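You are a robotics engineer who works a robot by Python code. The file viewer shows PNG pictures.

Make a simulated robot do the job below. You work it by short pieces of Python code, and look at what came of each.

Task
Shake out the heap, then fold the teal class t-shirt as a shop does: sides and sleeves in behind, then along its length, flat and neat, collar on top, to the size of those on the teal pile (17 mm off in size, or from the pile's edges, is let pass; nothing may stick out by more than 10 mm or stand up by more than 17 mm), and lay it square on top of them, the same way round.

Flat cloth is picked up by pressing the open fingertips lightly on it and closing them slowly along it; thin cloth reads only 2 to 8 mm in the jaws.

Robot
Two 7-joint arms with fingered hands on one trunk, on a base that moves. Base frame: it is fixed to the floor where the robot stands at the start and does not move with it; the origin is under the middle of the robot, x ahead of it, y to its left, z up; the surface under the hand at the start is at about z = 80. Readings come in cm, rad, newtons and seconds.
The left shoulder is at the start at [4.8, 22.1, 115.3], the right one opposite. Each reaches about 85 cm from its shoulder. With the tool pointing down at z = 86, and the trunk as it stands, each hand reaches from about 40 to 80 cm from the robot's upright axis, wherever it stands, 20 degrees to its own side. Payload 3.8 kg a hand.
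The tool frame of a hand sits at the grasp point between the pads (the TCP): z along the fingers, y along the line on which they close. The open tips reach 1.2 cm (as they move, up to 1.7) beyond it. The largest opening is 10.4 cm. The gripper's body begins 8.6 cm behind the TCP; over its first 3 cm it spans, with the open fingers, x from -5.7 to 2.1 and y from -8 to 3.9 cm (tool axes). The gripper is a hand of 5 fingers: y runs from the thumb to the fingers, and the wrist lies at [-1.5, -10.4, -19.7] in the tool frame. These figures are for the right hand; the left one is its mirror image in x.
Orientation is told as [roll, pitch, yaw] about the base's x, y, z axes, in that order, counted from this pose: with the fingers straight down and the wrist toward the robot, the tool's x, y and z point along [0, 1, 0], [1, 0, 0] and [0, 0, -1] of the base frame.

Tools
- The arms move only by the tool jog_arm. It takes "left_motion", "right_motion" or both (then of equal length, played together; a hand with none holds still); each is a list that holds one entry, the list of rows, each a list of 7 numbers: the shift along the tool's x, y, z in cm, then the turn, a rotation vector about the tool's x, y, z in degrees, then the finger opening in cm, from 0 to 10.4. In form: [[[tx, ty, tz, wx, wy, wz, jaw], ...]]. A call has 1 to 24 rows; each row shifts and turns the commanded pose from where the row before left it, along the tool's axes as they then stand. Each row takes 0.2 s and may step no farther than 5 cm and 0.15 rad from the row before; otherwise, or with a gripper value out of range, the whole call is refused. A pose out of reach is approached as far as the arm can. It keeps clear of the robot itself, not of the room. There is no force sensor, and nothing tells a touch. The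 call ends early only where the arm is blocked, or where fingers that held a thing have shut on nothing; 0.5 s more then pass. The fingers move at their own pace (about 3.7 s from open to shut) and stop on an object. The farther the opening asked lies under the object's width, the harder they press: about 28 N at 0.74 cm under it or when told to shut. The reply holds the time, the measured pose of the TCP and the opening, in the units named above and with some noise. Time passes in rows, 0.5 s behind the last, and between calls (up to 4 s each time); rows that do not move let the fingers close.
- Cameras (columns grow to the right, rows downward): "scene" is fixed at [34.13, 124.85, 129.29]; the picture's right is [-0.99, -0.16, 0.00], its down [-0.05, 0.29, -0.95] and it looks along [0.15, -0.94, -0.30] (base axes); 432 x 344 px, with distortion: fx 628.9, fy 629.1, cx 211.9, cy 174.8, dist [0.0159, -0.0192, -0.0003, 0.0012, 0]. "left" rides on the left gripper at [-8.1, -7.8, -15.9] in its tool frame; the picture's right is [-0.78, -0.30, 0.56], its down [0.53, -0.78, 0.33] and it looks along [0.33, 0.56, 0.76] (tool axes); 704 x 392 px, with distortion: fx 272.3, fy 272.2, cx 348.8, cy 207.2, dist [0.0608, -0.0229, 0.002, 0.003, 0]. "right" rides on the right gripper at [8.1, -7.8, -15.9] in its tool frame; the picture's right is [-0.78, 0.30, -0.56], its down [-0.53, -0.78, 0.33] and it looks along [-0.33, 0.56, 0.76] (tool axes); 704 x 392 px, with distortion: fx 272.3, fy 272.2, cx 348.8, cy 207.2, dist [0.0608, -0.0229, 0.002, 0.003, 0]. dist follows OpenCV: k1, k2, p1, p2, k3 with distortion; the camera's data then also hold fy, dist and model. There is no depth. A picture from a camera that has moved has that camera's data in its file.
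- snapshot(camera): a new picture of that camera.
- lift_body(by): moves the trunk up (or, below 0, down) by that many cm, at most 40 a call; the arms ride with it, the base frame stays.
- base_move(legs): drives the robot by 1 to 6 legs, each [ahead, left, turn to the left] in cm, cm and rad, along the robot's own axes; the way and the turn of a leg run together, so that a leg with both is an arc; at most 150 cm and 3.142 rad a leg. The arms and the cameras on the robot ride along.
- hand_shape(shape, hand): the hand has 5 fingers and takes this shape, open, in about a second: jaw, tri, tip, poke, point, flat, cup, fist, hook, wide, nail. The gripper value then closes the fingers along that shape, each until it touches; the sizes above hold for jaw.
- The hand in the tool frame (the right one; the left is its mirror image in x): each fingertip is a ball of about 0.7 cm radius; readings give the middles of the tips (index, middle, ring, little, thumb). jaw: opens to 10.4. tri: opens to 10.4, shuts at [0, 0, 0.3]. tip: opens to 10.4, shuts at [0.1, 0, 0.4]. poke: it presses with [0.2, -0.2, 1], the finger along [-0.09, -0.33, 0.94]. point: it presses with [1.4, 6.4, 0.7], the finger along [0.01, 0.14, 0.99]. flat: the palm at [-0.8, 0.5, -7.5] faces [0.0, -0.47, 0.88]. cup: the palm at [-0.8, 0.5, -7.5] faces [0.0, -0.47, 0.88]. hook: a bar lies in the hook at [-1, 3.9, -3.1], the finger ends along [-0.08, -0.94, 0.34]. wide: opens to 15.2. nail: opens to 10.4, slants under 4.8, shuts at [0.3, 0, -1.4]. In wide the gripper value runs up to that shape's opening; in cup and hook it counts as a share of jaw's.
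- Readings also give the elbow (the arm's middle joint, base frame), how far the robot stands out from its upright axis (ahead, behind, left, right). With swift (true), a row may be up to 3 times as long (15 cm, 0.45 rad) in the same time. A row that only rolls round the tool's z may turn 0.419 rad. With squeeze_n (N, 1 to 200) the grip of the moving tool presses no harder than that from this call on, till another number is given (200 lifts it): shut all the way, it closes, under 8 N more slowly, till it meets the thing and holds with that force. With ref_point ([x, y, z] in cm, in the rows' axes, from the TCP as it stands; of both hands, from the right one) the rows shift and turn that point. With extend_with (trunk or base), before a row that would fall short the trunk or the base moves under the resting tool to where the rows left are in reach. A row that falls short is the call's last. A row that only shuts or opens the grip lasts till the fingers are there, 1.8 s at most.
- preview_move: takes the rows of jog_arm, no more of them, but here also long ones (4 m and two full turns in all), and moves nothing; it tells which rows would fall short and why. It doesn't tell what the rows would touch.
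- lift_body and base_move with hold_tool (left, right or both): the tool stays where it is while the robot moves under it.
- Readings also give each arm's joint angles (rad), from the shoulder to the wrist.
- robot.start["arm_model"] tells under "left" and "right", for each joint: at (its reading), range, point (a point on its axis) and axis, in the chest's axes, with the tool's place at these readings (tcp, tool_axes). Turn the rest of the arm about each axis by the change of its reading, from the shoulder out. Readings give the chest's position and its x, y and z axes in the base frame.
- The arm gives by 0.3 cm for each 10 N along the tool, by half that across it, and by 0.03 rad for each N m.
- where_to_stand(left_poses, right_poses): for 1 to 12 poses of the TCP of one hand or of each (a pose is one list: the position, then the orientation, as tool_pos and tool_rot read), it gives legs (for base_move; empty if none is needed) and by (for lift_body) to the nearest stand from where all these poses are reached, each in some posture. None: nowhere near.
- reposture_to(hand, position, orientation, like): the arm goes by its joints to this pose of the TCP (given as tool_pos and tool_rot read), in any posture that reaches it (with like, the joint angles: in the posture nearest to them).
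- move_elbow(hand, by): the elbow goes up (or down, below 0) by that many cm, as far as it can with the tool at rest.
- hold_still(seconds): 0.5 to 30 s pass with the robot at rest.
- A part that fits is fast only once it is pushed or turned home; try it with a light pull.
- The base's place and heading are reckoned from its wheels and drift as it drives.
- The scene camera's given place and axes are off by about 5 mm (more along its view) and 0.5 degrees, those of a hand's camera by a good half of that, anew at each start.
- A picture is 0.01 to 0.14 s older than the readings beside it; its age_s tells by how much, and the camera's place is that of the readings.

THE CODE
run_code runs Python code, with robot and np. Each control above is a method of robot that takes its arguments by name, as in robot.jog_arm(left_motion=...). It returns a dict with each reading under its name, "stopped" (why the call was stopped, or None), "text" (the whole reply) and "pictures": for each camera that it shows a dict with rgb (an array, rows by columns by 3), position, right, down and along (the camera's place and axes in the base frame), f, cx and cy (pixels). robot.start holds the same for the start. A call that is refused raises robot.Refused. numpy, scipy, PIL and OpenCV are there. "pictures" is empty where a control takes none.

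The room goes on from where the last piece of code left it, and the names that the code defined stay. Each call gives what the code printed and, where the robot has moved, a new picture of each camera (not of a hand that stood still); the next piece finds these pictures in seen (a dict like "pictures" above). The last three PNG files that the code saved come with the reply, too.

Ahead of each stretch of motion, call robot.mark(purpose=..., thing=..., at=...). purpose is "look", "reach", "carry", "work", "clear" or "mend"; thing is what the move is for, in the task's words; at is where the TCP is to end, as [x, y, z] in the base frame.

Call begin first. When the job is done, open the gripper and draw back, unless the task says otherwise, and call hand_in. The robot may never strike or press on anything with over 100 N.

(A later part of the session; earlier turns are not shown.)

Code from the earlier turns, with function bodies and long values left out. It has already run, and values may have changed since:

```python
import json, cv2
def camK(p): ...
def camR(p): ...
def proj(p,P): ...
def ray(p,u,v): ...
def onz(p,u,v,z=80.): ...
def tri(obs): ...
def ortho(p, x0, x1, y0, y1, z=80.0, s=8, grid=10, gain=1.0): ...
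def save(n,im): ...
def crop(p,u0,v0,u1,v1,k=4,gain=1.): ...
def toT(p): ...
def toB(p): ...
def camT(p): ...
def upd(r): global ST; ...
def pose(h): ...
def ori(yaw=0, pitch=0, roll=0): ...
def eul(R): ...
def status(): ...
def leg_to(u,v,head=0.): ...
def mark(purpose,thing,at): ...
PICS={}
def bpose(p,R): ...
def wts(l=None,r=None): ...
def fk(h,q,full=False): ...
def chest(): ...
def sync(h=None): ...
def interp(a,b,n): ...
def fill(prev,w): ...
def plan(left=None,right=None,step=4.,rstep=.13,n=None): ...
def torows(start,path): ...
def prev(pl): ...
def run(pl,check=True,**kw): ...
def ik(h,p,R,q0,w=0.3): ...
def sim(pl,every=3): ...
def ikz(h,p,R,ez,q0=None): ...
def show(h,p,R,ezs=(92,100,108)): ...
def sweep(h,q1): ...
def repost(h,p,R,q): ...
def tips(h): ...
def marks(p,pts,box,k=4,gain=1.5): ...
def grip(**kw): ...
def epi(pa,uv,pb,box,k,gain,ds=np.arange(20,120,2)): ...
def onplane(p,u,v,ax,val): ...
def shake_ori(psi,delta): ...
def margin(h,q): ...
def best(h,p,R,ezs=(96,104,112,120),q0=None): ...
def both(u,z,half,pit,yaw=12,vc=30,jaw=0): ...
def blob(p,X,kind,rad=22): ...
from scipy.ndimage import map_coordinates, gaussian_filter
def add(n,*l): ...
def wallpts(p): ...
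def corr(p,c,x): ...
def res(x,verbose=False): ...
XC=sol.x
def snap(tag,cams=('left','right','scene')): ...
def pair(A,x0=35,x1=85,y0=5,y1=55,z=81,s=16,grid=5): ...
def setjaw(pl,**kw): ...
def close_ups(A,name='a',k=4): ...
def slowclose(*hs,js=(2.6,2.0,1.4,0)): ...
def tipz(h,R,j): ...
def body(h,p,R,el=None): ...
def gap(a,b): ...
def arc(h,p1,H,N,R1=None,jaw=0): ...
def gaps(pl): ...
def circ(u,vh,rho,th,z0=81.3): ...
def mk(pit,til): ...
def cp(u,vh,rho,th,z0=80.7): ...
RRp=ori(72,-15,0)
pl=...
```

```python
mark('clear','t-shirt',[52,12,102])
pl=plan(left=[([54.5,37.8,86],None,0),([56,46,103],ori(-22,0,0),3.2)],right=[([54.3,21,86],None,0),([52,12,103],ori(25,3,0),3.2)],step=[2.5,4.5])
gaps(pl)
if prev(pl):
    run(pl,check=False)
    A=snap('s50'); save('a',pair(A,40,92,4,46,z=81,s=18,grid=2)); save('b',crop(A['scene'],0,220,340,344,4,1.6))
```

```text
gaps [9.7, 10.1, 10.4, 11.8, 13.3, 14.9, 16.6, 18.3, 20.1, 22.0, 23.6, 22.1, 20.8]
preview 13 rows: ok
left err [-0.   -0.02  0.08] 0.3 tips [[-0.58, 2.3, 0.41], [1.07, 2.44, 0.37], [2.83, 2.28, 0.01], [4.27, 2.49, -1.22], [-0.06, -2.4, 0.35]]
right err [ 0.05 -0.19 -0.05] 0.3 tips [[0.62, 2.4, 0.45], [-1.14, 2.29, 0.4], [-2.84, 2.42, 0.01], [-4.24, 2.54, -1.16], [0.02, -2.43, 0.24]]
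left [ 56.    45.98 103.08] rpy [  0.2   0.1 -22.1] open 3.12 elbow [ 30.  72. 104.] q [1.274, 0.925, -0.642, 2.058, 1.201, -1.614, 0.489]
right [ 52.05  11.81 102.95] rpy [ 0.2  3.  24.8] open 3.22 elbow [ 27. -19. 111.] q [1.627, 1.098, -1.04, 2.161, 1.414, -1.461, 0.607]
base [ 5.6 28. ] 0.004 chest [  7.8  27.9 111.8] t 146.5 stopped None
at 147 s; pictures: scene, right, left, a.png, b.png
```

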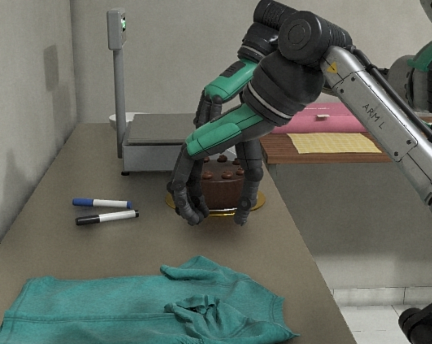

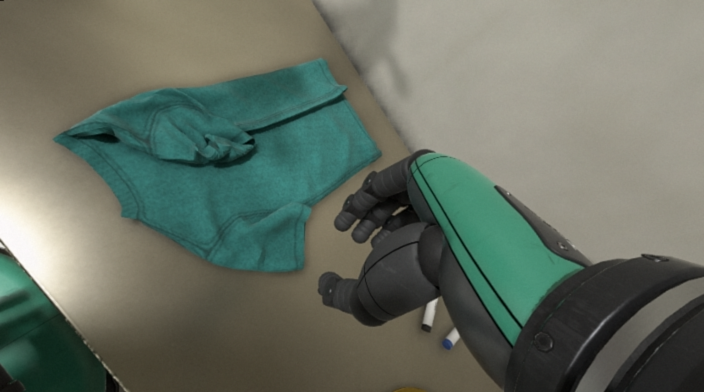

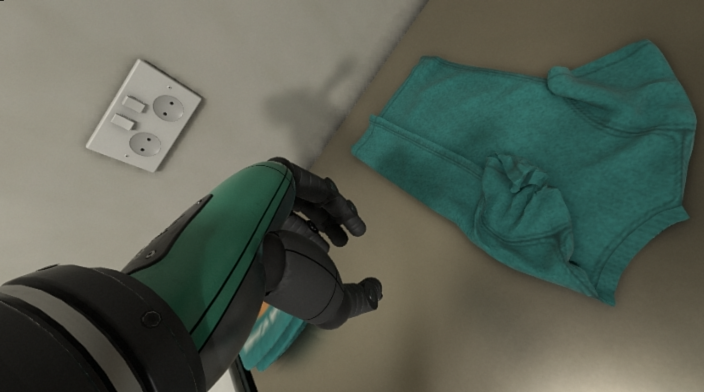

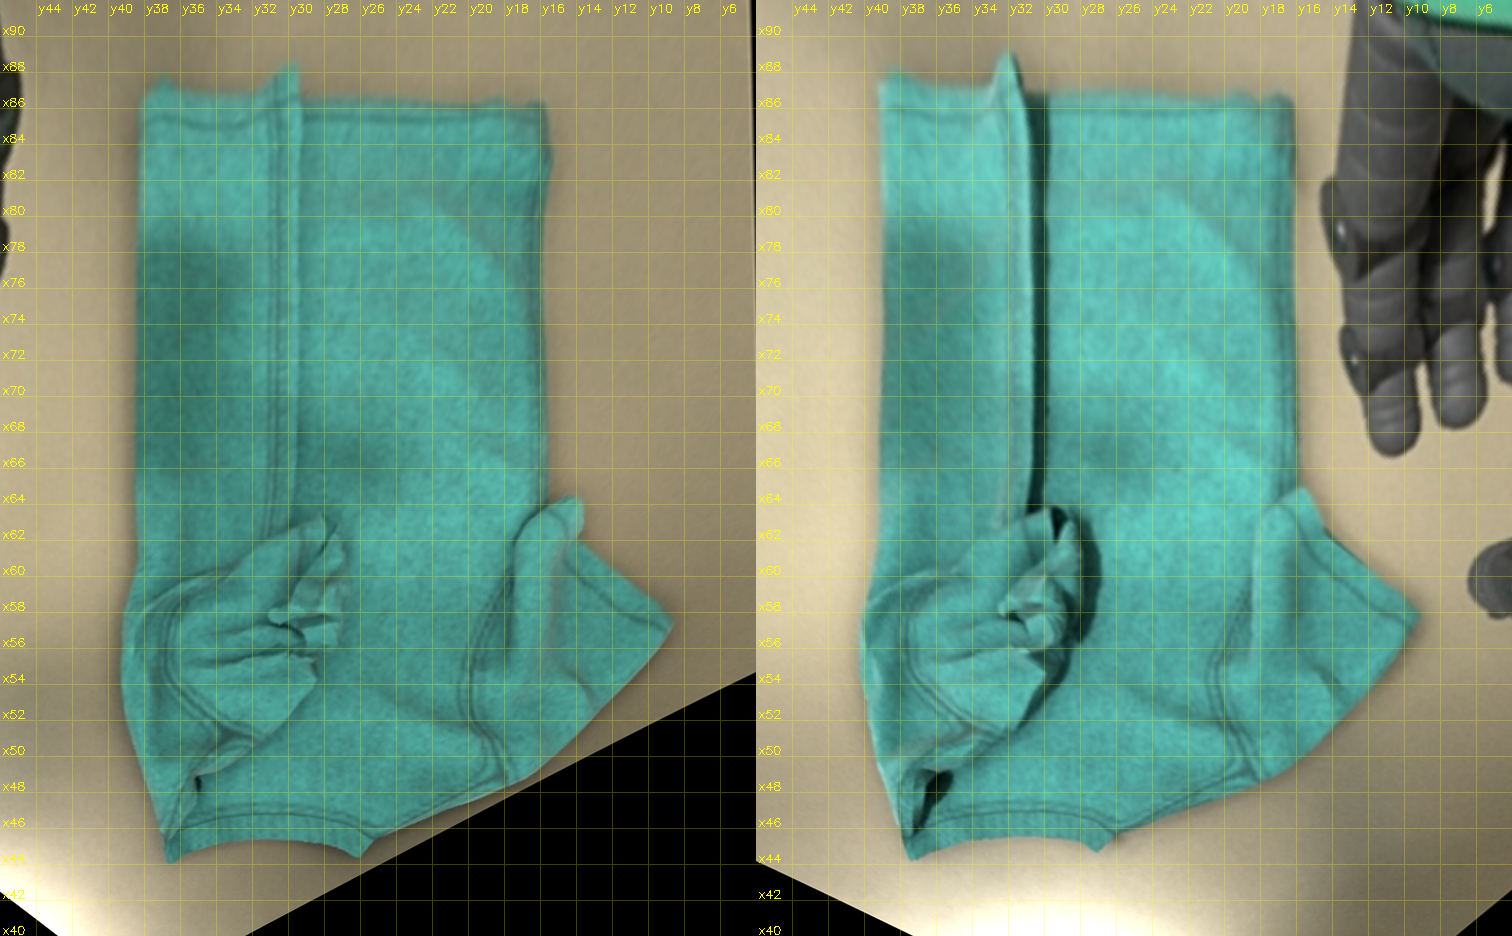

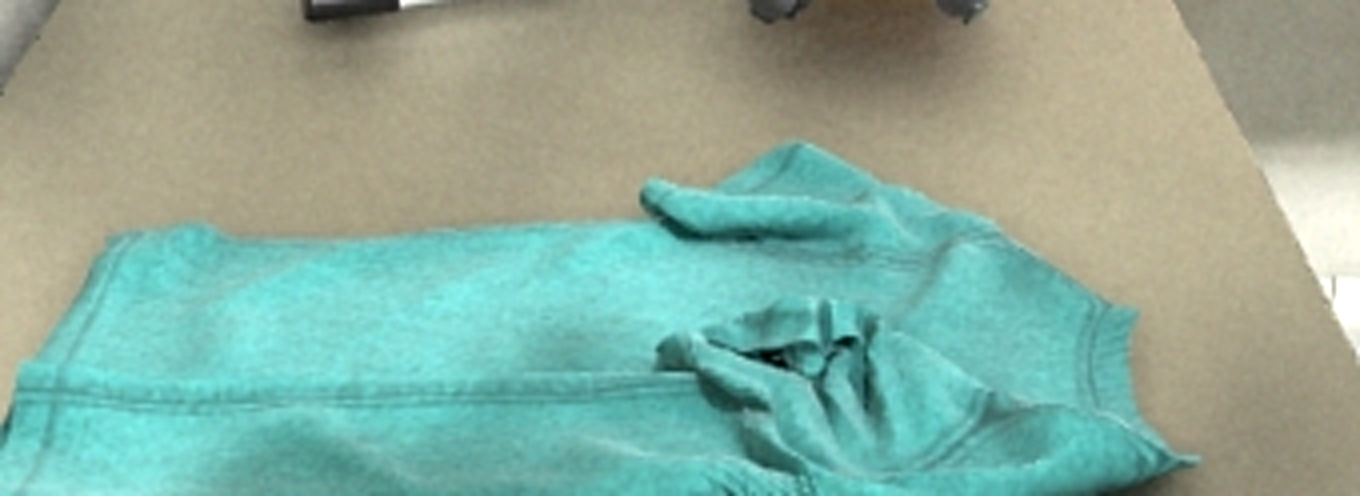

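```python
def hp(im,s1=1.0,s2=5):
    g=im.astype(np.float32)[...,1]; g=np.log(g+8); return cv2.GaussianBlur(g,(0,0),s1)-cv2.GaussianBlur(g,(0,0),s2)
def teal(im):
    f=im.astype(np.float32); return (f[...,1]>f[...,0]*1.25+2)&(f[...,2]>f[...,0]*1.15)
def hmap(pa,pb,x0,x1,y0,y1,zs,s=10,win=9,dus=(0,),ret=False):
    best=None
    I=[(ortho(pa,x0,x1,y0,y1,z=z,s=s,grid=0),) for z in zs]
    for du in dus:
        C=[]
        for z,(ia,) in zip(zs,I):
            ib=ortho(pb,x0+du,x1+du,y0,y1,z=z,s=s,grid=0)[:ia.shape[0],:ia.shape[1]]
            if ib.shape!=ia.shape: ib=cv2.resize(ib,ia.shape[1::-1])
            a,b=hp(ia),hp(ib);a=a/np.sqrt(cv2.GaussianBlur(a*a,(0,0),3)+1e-5);b=b/np.sqrt(cv2.GaussianBlur(b*b,(0,0),3)+1e-5)
            m=(teal(ia)&teal(ib)).astype(np.float32)
            C.append(cv2.GaussianBlur(a*b*m,(0,0),win))
        C=gaussian_filter(np.array(C),(.7,0,0));sc=C.max(0).mean()
        if best is None or sc>best[0]: best=(sc,du,C)
    sc,du,C=best;Z=np.array(zs)[C.argmax(0)];conf=C.max(0)
    return Z,conf,du
def showh(Z,conf,x0,x1,y0,y1,zlo,zhi,k=2,thr=.08,s=10):
    im=cv2.applyColorMap(np.clip((Z-zlo)/(zhi-zlo)*255,0,255).astype(np.uint8),cv2.COLORMAP_TURBO)[...,::-1].copy();im[conf<thr]=30
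    im=cv2.resize(im,None,fx=k,fy=k,interpolation=cv2.INTER_NEAREST)
    for x in np.arange(np.ceil(x0/2.5)*2.5+2.5,x1,2.5):
        for y in np.arange(np.ceil(y0/2.5)*2.5+2.5,y1,2.5):
            r,c=int((x1-x)*s),int((y1-y)*s)
            if conf[r,c]>=thr: cv2.putText(im,'%.1f'%(Z[r,c]-80.1),(c*k-12,r*k+4),0,.42,(255,255,255),1)
    for x in np.arange(np.ceil(x0/5)*5,x1,5): cv2.putText(im,f'{x:.0f}',(2,int((x1-x)*s*k)+4),0,.45,(255,255,0),1)
    for y in np.arange(np.ceil(y0/5)*5,y1,5): cv2.putText(im,f'{y:.0f}',(int((y1-y)*s*k)-8,12),0,.45,(255,255,0),1)
    return im
A=PICS['s50'];zs=np.arange(79,86.01,.15)
Z,conf,du=hmap(A['left'],A['right'],42,90,6,44,zs,dus=(0,.2,.4,.6));print(du,conf.max())
save('a',np.hstack([showh(Z,conf,42,90,6,44,80,86),ortho(A['left'],42,90,6,44,z=81.5,s=20,grid=5,gain=1.7)]))
save('b',np.vstack([crop(A['left'],470,30,704,180,5,1.8),crop(A['right'],100,130,334,280,5,1.5)]))
```

```text
0.2 0.7926124
at 147 s; pictures: a.png, b.png
```

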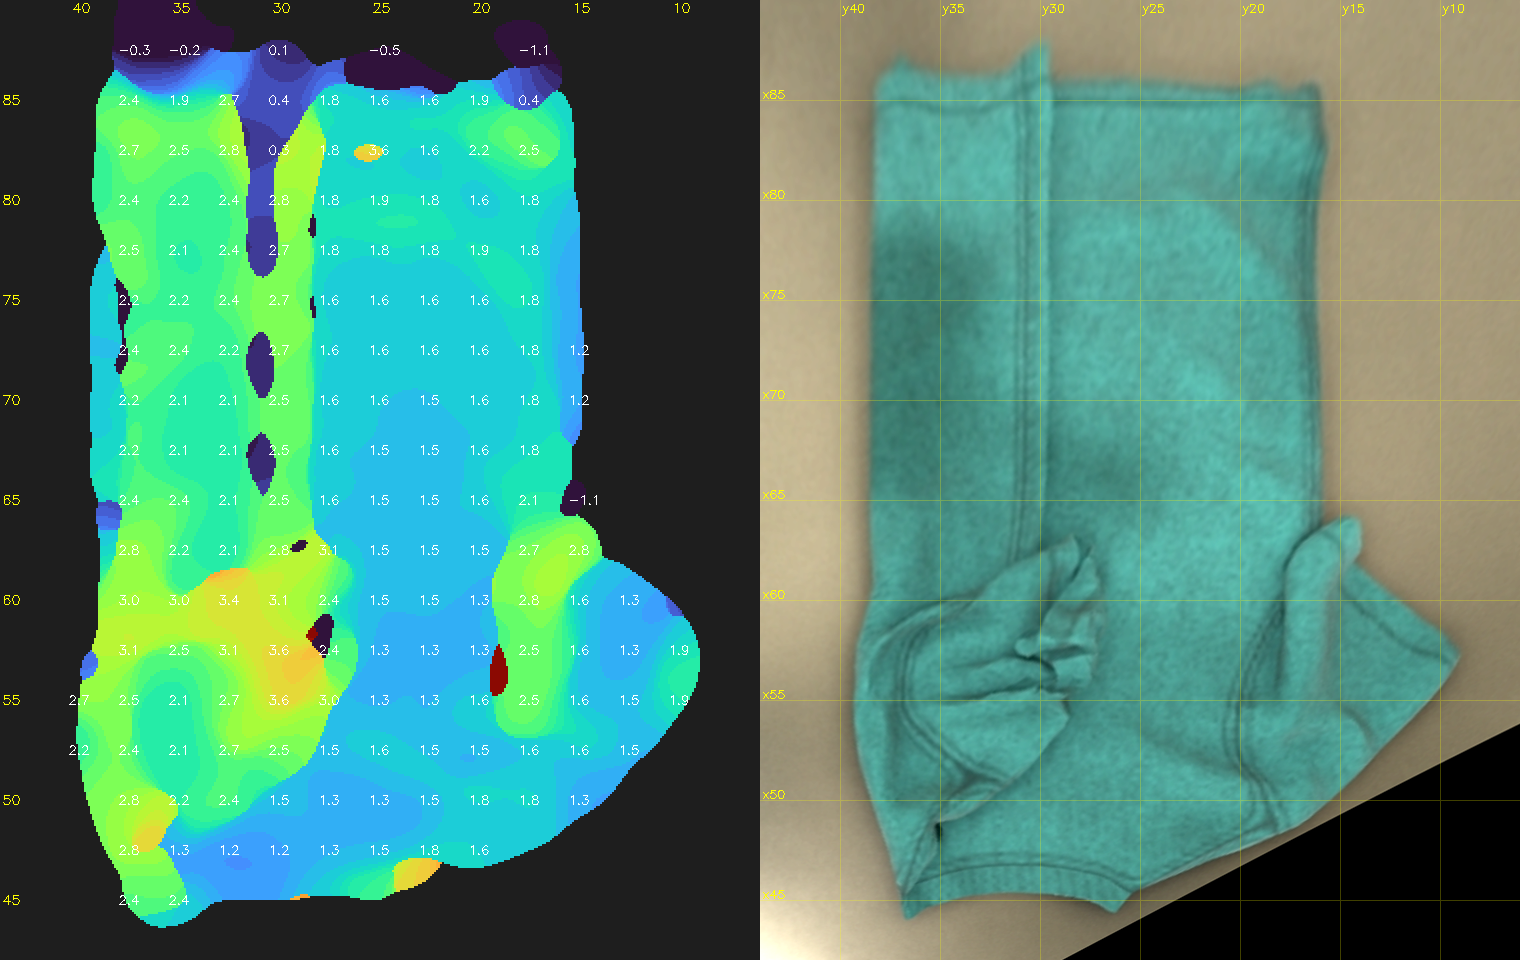

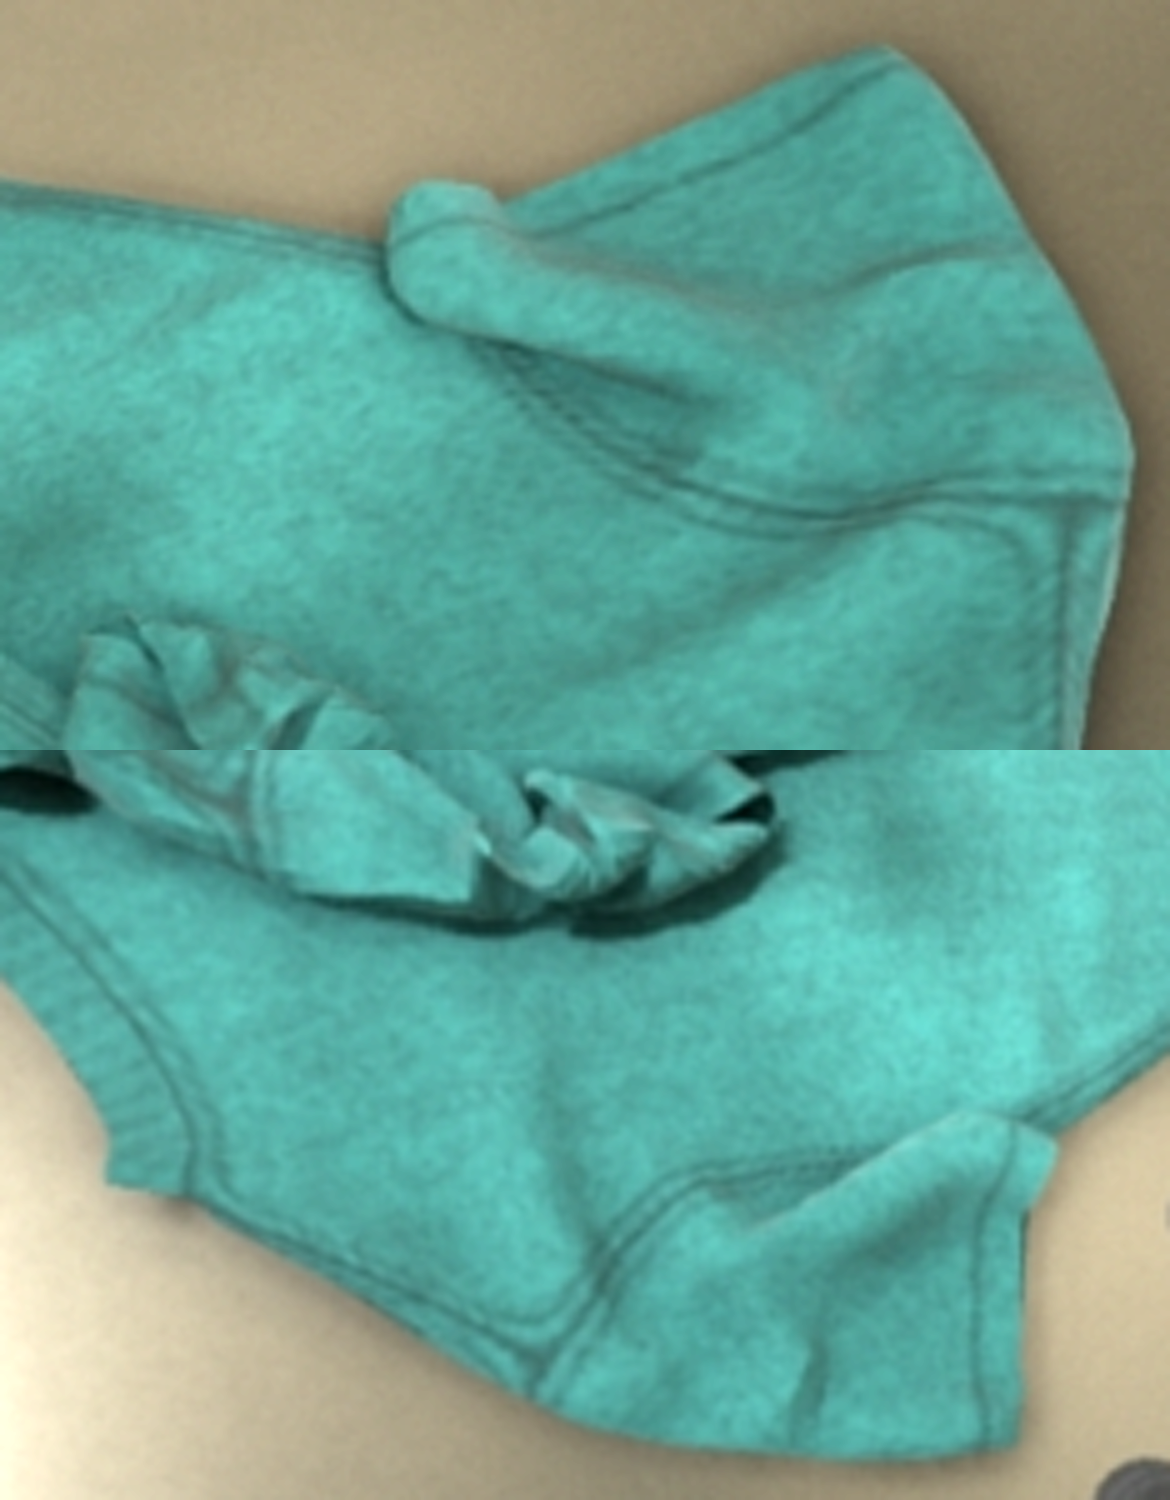

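```python
status()
```

```text
left [ 56.    45.98 103.08] rpy [  0.2   0.1 -22.1] open 3.12 elbow [ 30.  72. 104.] q [1.274, 0.925, -0.642, 2.058, 1.201, -1.614, 0.489]
right [ 52.05  11.81 102.95] rpy [ 0.2  3.  24.8] open 3.22 elbow [ 27. -19. 111.] q [1.627, 1.098, -1.04, 2.161, 1.414, -1.461, 0.607]
base [ 5.6 28. ] 0.004 chest [  7.8  27.9 111.8] t 146.5 stopped None
at 147 s; pictures: none, as the robot has not moved
```

```python
A=snap('s51')
save('a',pair(A,38,92,2,52,z=81,s=18,grid=5))
save('b',np.hstack([A['left']['rgb'],A['right']['rgb']]))
save('c',cv2.resize(A['scene']['rgb'],None,fx=3,fy=3,interpolation=cv2.INTER_CUBIC))
```

```text
at 147 s; pictures: a.png, b.png, c.png
```

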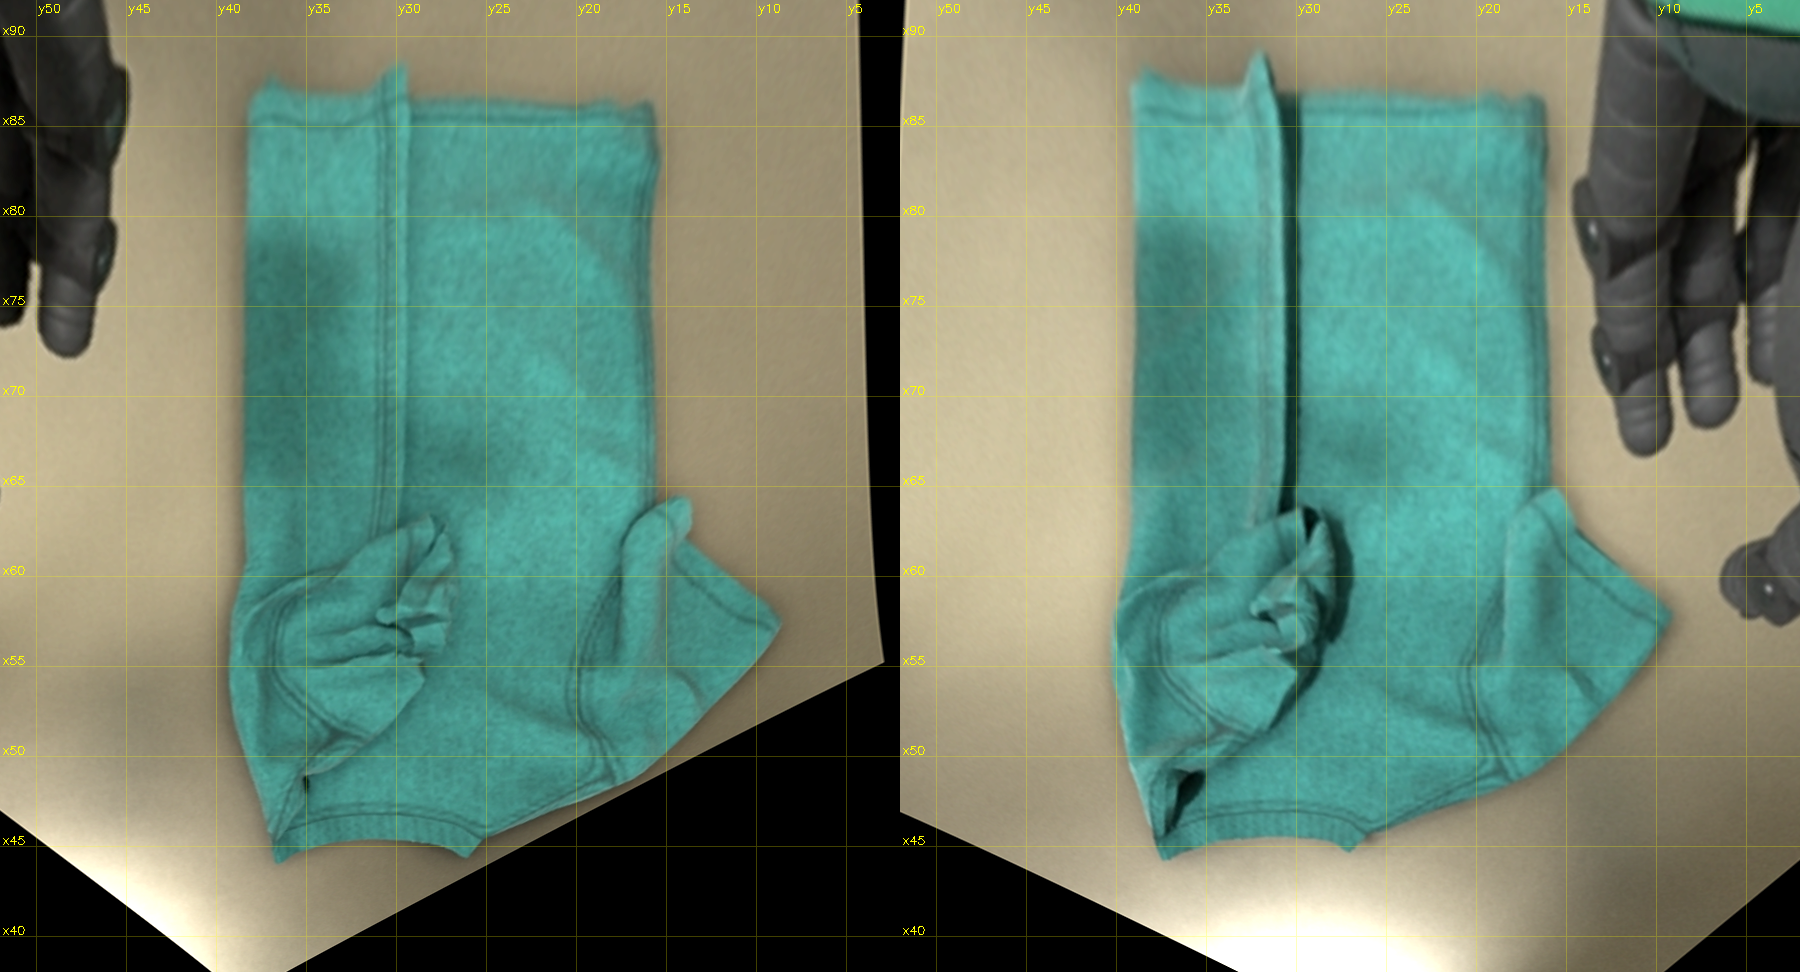

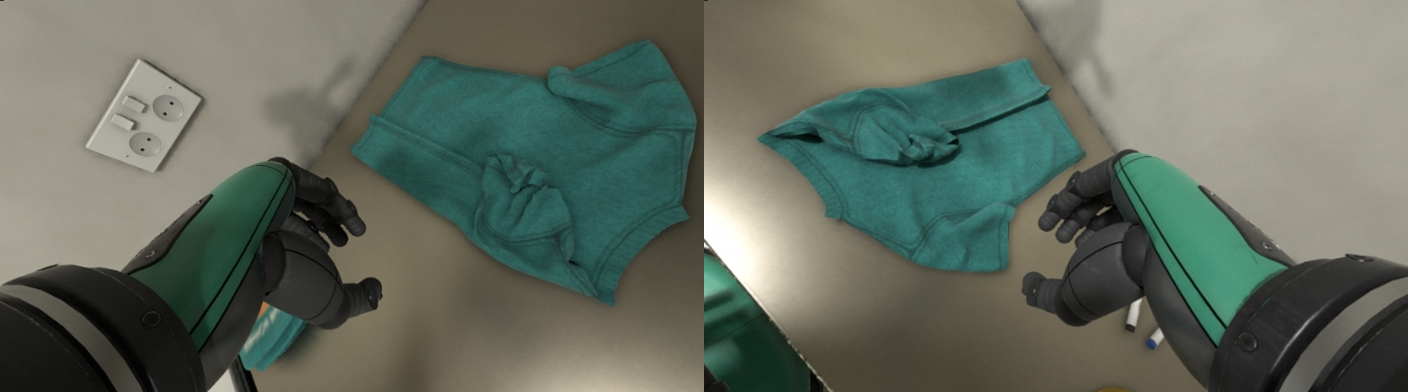

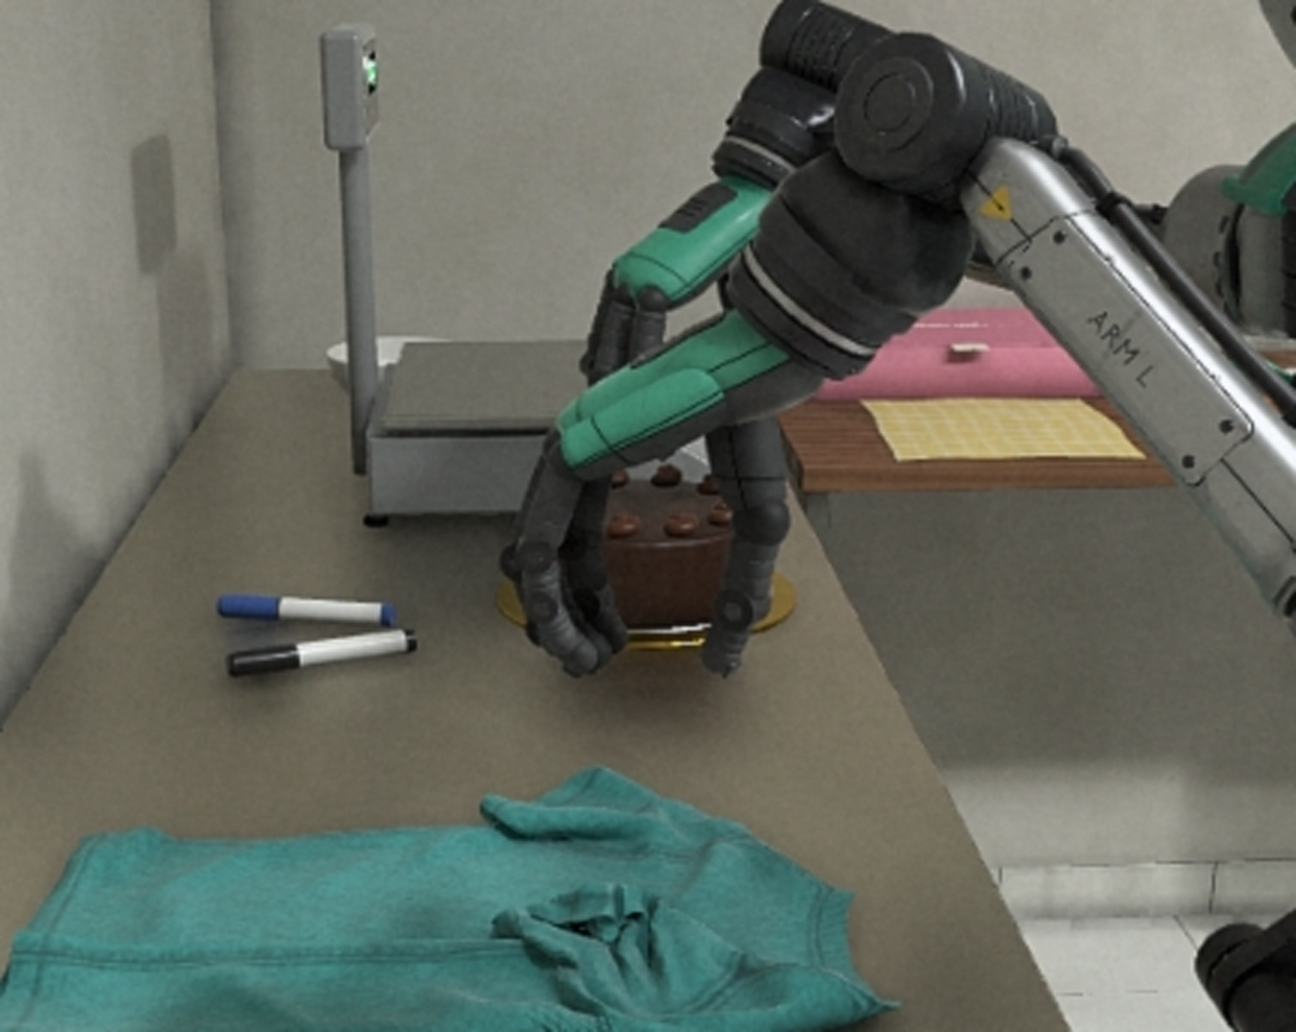

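```python
def avg(cam,n=6):
    ps=[camT(robot.snapshot(camera=cam)['pictures'][cam]) for _ in range(n)]
    p=dict(ps[0]);p['rgb']=np.mean([q['rgb'].astype(np.float32) for q in ps],0).round().astype(np.uint8)
    return corr(p,cam,XC)
A={c:avg(c) for c in ('left','right','scene')};PICS['s51']=A
def around(p,P,w=50,h=40,k=9,gain=1.8):
    uv=proj(p,np.array([P],float))[0].round().astype(int)
    H,W=p['rgb'].shape[:2]
    u0=int(np.clip(uv[0]-w,0,W-2*w));v0=int(np.clip(uv[1]-h,0,H-2*h))
    return crop(p,u0,v0,u0+2*w,v0+2*h,k,gain)
save('a',np.hstack([around(A['left'],[56,32,82],55,55,9,2.0),around(A['right'],[56,32,82],55,55,9,2.0)]))
save('b',around(A['scene'],[55,31,82],65,35,12,1.8))
save('c',pair(A,44,68,22,44,z=82.2,s=42,grid=2))
print(A['left']['position'],A['right']['position'])
```

```text
[ 45.74480554  41.28604967 119.33759614] [ 42.15721105  16.12221393 119.33670329]
at 147 s; pictures: a.png, b.png, c.png
```

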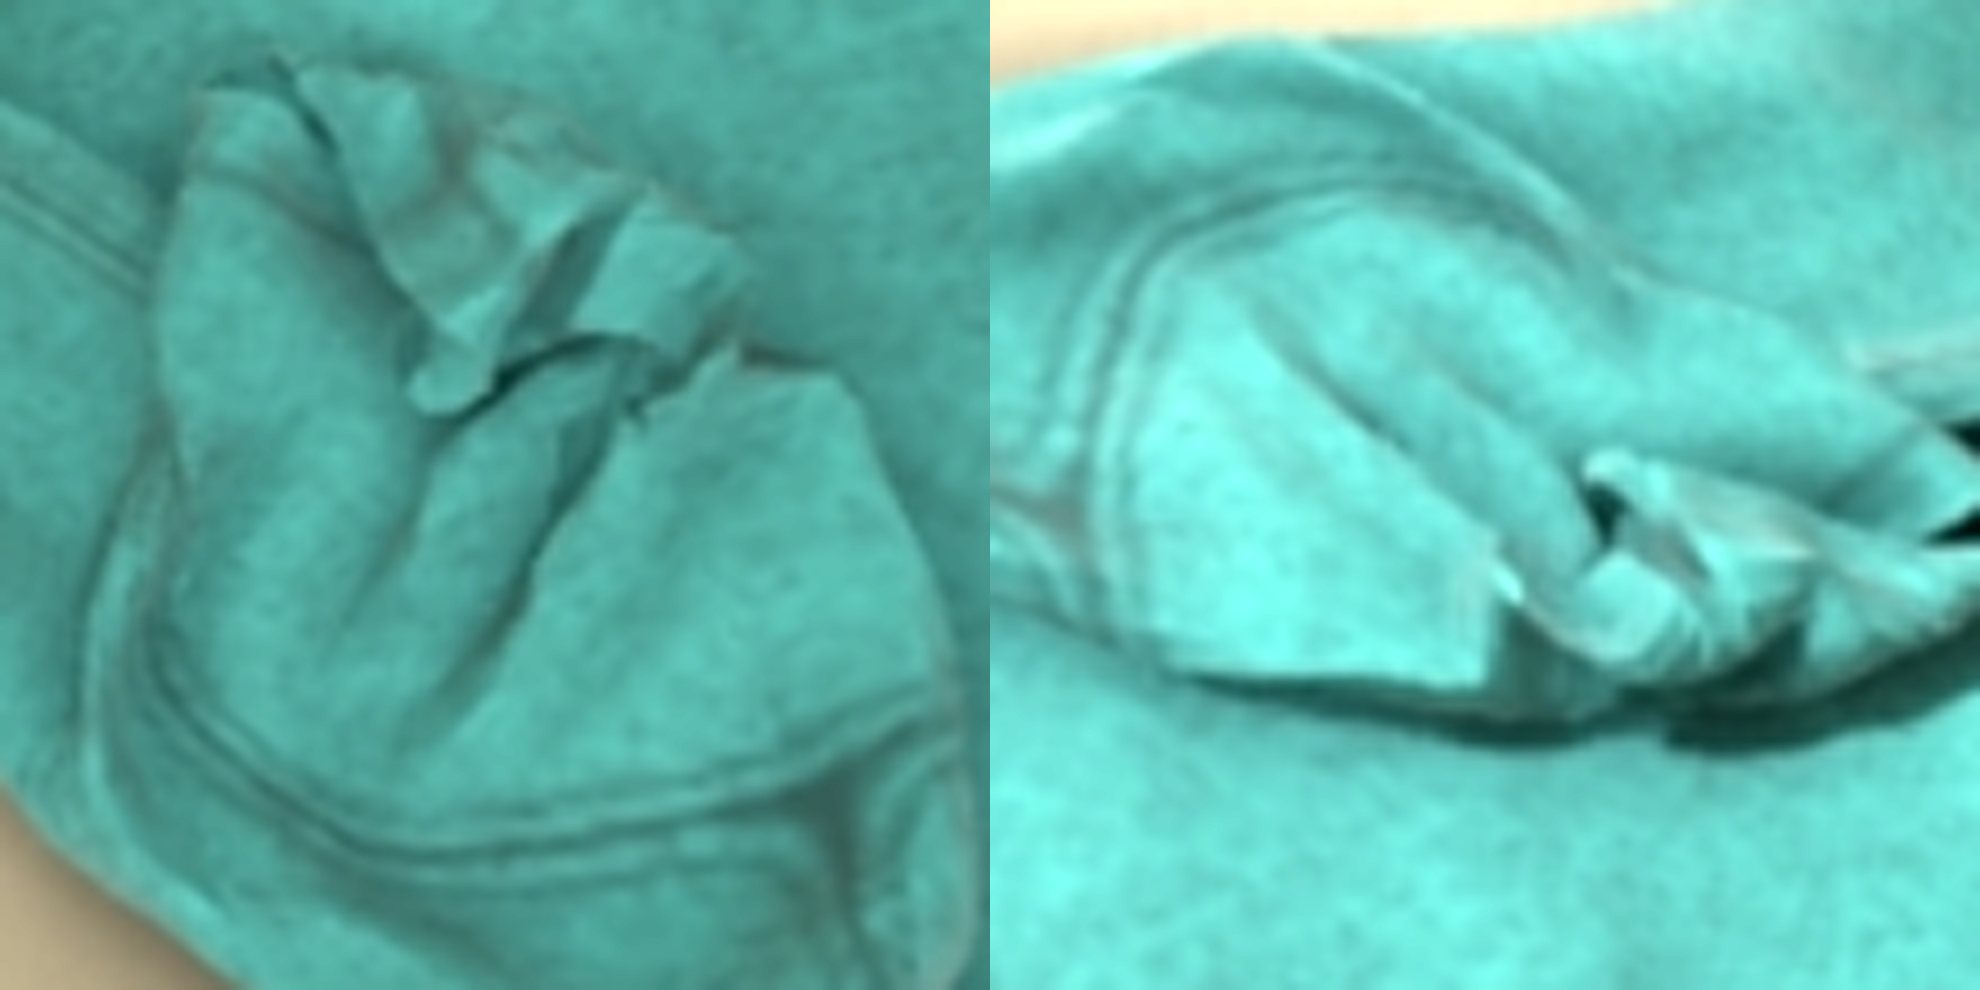

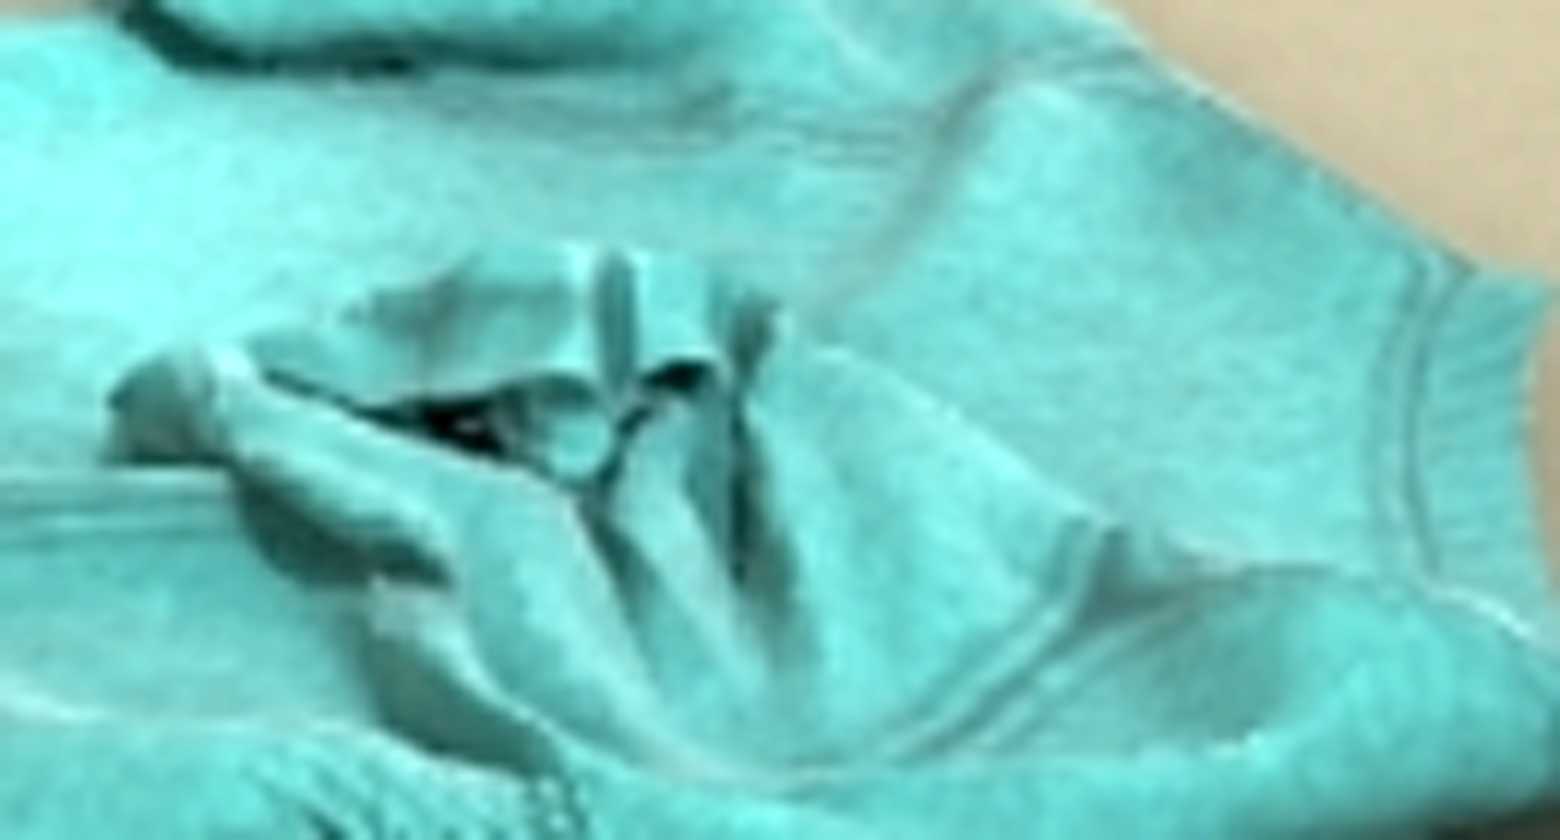

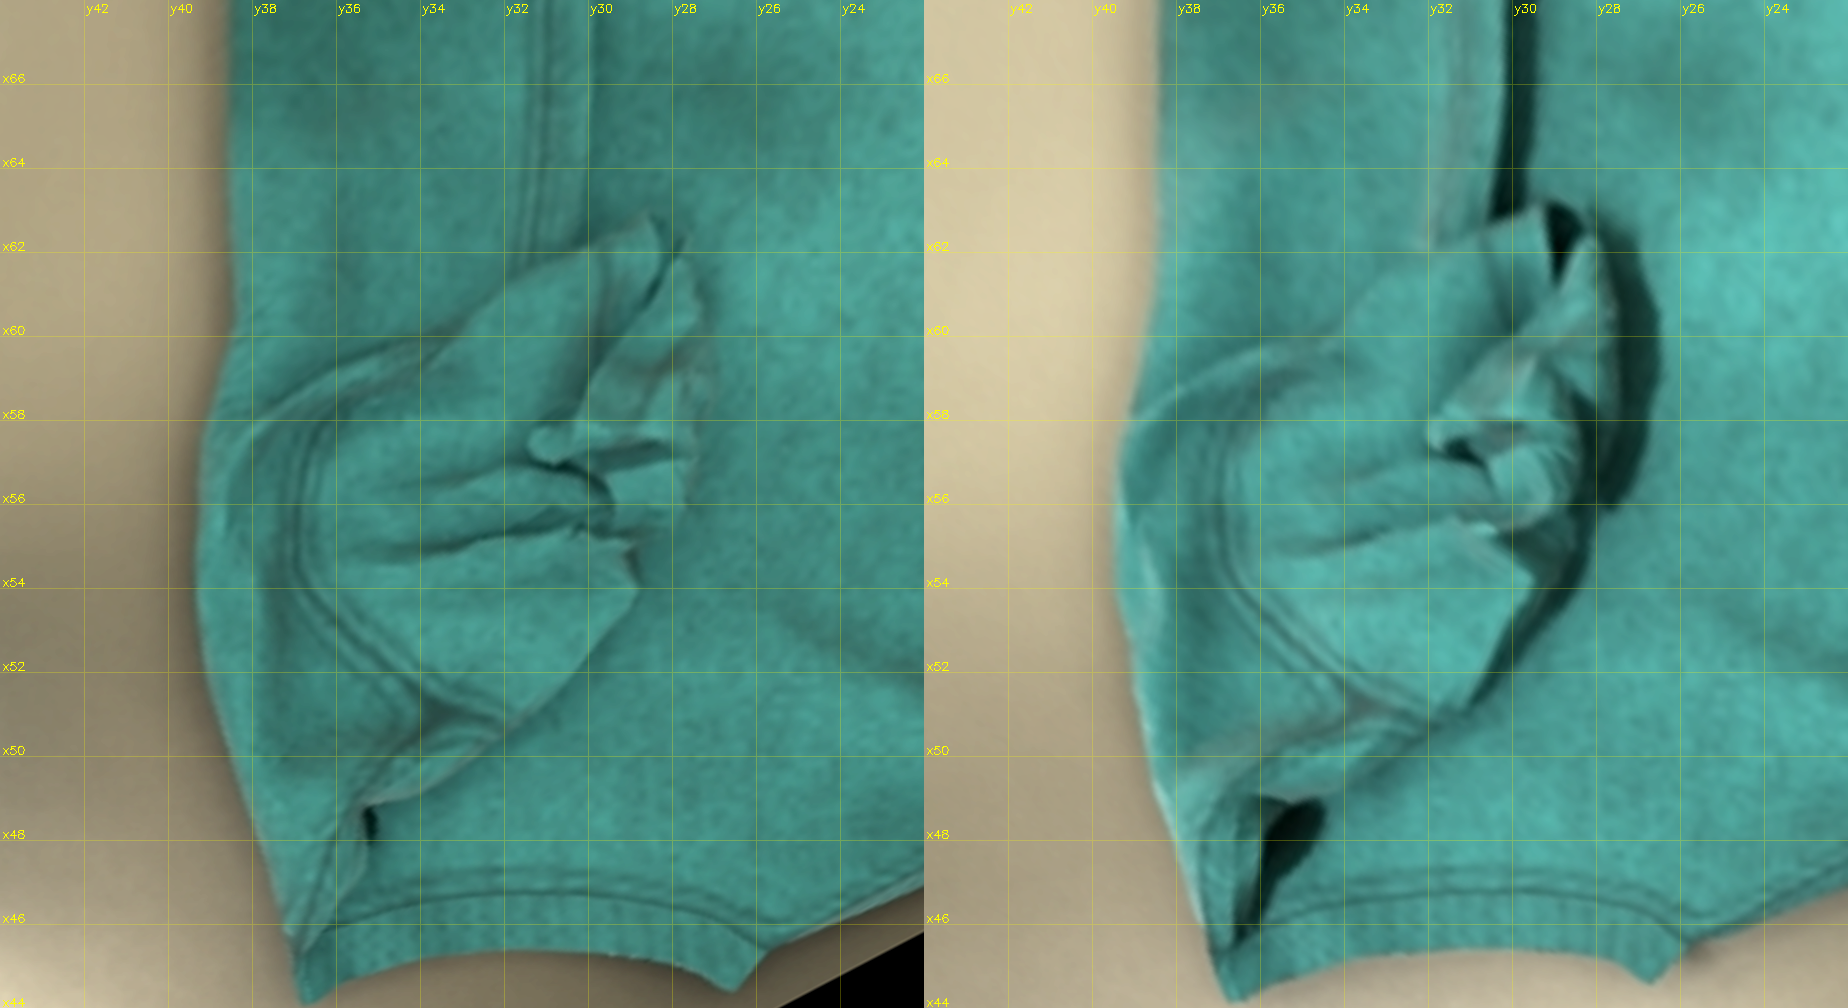

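```python
def span(T,F,roll=0,h='right'):
    T=np.array(T,float);F=np.array(F,float);d=F-T;L=np.linalg.norm(d)
    yaw=np.degrees(np.arctan2(d[1],d[0]));pit=-np.degrees(np.arcsin((d[2]+.1)/L))
    R=ori(yaw,pit,roll); p=(T+F)/2-R@np.array([0,0,.35])
    return (p,R,max(0,L-1.55))
def up(w,dz,dj=0): return (w[0]+[0,0,dz],w[1],w[2]+dj)
# left: fingers pin base, thumb draws the flap out
Lw=[span([72.5,32.6+d,80.85],[73.0,27.6,80.75]) for d in (0,.7,1.4,2.1,2.8,3.4)]
Rw=[span([50.6,28.3,80.75],[51.8-1.2*t,33.4+2.4*t,80.9]) for t in np.linspace(0,1,6)]
for w in (Lw[0],Lw[-1],Rw[0],Rw[-1]): print(w[0].round(2),eul(w[1]).round(1),round(w[2],2))
pl=plan(left=[up(Lw[0],7),up(Lw[0],1.5),Lw[0]]+Lw[1:],right=[up(Rw[0],7),up(Rw[0],1.5),Rw[0]]+Rw[1:],step=[4,3,1]+[1]*5)
prev(pl);gaps(pl);sim(pl,4)
```

```text
[72.75 30.1  81.15] [  0.   -0.  -84.3] 3.48
[72.75 31.8  81.15] [  0.   -0.  -86.6] 6.87
[51.2  30.83 81.17] [ 0.  -2.7 76.8] 3.69
[50.6  32.04 81.17] [ 0.  -1.9 90. ] 5.95
preview 18 rows: left hand would fall short: row 10, 11, 14 (row 10: the arm is stretched; short by 0.9 cm and 0.0 rad; the last pose is in reach with the trunk moved by -15.0 cm; with extend_with the robot looks for a place from which the rows are in reach)
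left fingertips at the last pose, as now bent (base frame): [[64.0, 44.8, 80.8], [65.7, 45.2, 80.8], [67.3, 45.7, 81.3], [68.8, 46.0, 82.5], [63.3, 49.5, 80.9]]
right fingertips at the last pose, as now bent (base frame): [[41.2, 44.5, 80.9], [42.8, 44.8, 80.9], [44.5, 45.3, 81.3], [45.9, 45.8, 82.5], [42.8, 40.0, 80.9]]
gaps [19.8, 19.0, 16.9, 14.5, 12.4, 10.6, 10.2, 8.9, 8.8, 8.8, 8.8, 8.8, 8.8, 8.9, 9.1, 9.2, 9.4, 9.5]
left 3 [63. 39. 96.] e0.00 [ 1.28  0.65 -0.77  1.65  1.26 -1.42 -0.1 ] elb [ 34.  66. 102.] wr [ 58.  48. 116.]
left 7 [71. 32. 90.] e0.00 [ 1.43  0.21 -0.85  0.85  1.39 -1.4  -0.9 ] elb [ 40.  54. 104.] wr [ 70.  42. 110.]
left 11 [73. 30. 82.] e0.58 [ 1.54 -0.07 -0.89  0.19  1.49 -1.29 -1.37] elb [ 40.  46. 107.] wr [ 72.  41. 102.]
left 15 [73. 31. 81.] e0.80 [ 1.54 -0.05 -1.02  0.19  1.63 -1.3  -1.42] elb [ 40.  46. 106.] wr [ 73.  42. 101.]
left 17 [73. 32. 81.] e0.82 [ 1.54 -0.03 -1.09  0.19  1.7  -1.3  -1.43] elb [ 40.  46. 106.] wr [ 73.  42. 101.]
right 3 [52. 20. 96.] e0.00 [ 1.49  0.94 -1.13  2.14  1.37 -1.24  0.33] elb [ 31. -16. 107.] wr [ 46.  12. 116.]
right 7 [51. 29. 90.] e0.00 [ 1.39  0.72 -1.23  1.97  1.39 -1.08 -0.06] elb [ 34. -11. 104.] wr [ 49.  18. 109.]
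right 11 [51. 31. 82.] e0.00 [ 1.27  0.65 -1.32  1.86  1.34 -0.95 -0.23] elb [ 34. -10. 100.] wr [ 50.  19. 101.]
right 15 [51. 32. 81.] e0.00 [ 1.27  0.6  -1.32  1.78  1.46 -0.99 -0.45] elb [ 35.  -8. 100.] wr [ 52.  20. 100.]
right 17 [51. 32. 81.] e0.00 [ 1.28  0.57 -1.31  1.75  1.5  -1.02 -0.53] elb [ 35.  -7. 100.] wr [ 52.  21. 101.]
at 147 s; pictures: scene
```

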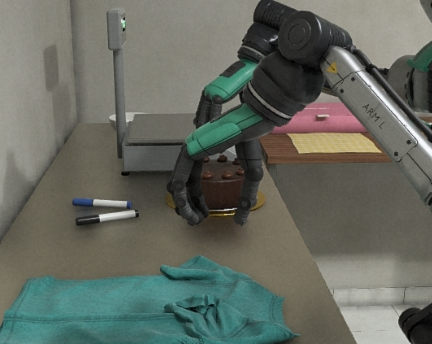

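```python
Lw=[span([73.0,32.5+d,80.85],[74.0,27.7,80.75],roll=14) for d in (0,.7,1.4,2.1,2.8,3.4)]
pl=plan(left=[up(Lw[0],6),up(Lw[0],1.5),Lw[0]]+Lw[1:],right=[up(Rw[0],6),up(Rw[0],1.5),Rw[0]]+Rw[1:],step=[4,3,1]+[1]*5)
prev(pl);gaps(pl);sim({'left':pl['left']},4)
for w in (Lw[0],Lw[-1]): print(w[0].round(2),eul(w[1]).round(1),round(w[2],2))
```

```text
preview 17 rows: ok
gaps [19.2, 17.9, 15.2, 11.9, 9.1, 6.9, 5.3, 4.1, 4.1, 4.1, 4.1, 4.1, 4.4, 4.6, 4.8, 5.1, 5.2]
left 3 [65. 38. 95.] e0.00 [ 1.27  0.65 -0.83  1.69  1.14 -1.33 -0.11] elb [ 34.  66. 101.] wr [ 57.  46. 115.]
left 7 [73. 30. 87.] e0.00 [ 1.36  0.23 -0.92  0.98  1.28 -1.17 -0.93] elb [ 39.  55. 102.] wr [ 68.  40. 107.]
left 11 [73. 30. 81.] e0.00 [ 1.29  0.21 -0.94  0.91  1.27 -1.08 -1.01] elb [ 38.  54. 100.] wr [ 68.  40. 101.]
left 15 [73. 31. 81.] e0.00 [ 1.29  0.22 -0.91  0.87  1.33 -1.12 -1.14] elb [ 38.  54. 100.] wr [ 69.  41. 101.]
left 16 [73. 32. 81.] e0.00 [ 1.29  0.22 -0.91  0.87  1.33 -1.13 -1.16] elb [ 38.  54. 100.] wr [ 69.  42. 101.]
[73.42 30.08 81.14] [ 14.   -0.  -78.2] 3.35
[73.42 31.79 81.14] [ 14.  -0. -83.] 6.71
at 147 s; pictures: scene
```

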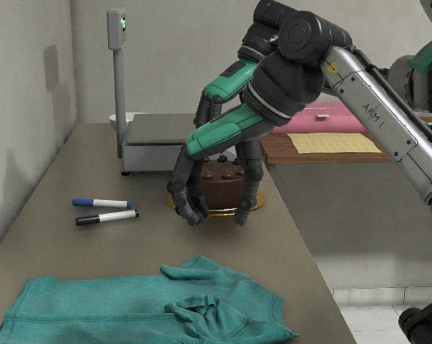

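```python
mark('work','left side fold of the teal t-shirt',Lw[0][0])
pl=plan(left=[up(Lw[0],6),up(Lw[0],1.2),Lw[0]],right=[up(Rw[0],6),up(Rw[0],1.2),Rw[0]],step=[4,2.5,.6])
setjaw(pl,left=Lw[0][2],right=Rw[0][2])
r=run(pl)
print(tips('left').round(2),tips('right').round(2))
A=snap('s52');save('a',pair(A,42,90,15,47,z=81.3,s=20));close_ups(A,'b')
```

```text
preview 12 rows: ok
left err [0.   0.05 0.17] 0.3 tips [[-0.52, 2.36, 0.41], [1.07, 2.44, 0.37], [2.85, 2.39, 0.04], [4.28, 2.67, -1.15], [-0.08, -2.42, 0.27]]
right err [ 0.07 -0.07  0.25] 0.2 tips [[0.58, 2.52, 0.39], [-1.14, 2.51, 0.42], [-2.83, 2.62, 0.0], [-4.29, 2.79, -1.14], [0.02, -2.66, 0.36]]
left [73.42 30.13 81.31] rpy [ 14.1  -0.2 -78.1] open 3.31 elbow [38. 54. 99.] q [1.29, 0.22, -0.937, 0.929, 1.269, -1.08, -0.998]
right [51.27 30.77 81.42] rpy [ 0.1 -2.8 76.6] open 3.74 elbow [ 34. -10. 100.] q [1.288, 0.653, -1.339, 1.859, 1.347, -0.934, -0.225]
base [ 5.6 28. ] 0.003 chest [  7.8  27.9 111.6] t 149.5 stopped None
[[73.51 27.74 80.8 ]
 [75.03 27.98 81.22]
 [76.63 28.37 81.97]
 [77.76 28.33 83.48]
 [72.91 32.5  81.02]] [[51.29 33.37 81.16]
 [52.96 32.96 81.12]
 [54.63 32.65 81.54]
 [56.08 32.43 82.69]
 [50.64 28.2  80.93]]
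at 149 s; pictures: scene, right, left, a.png, b.png
```

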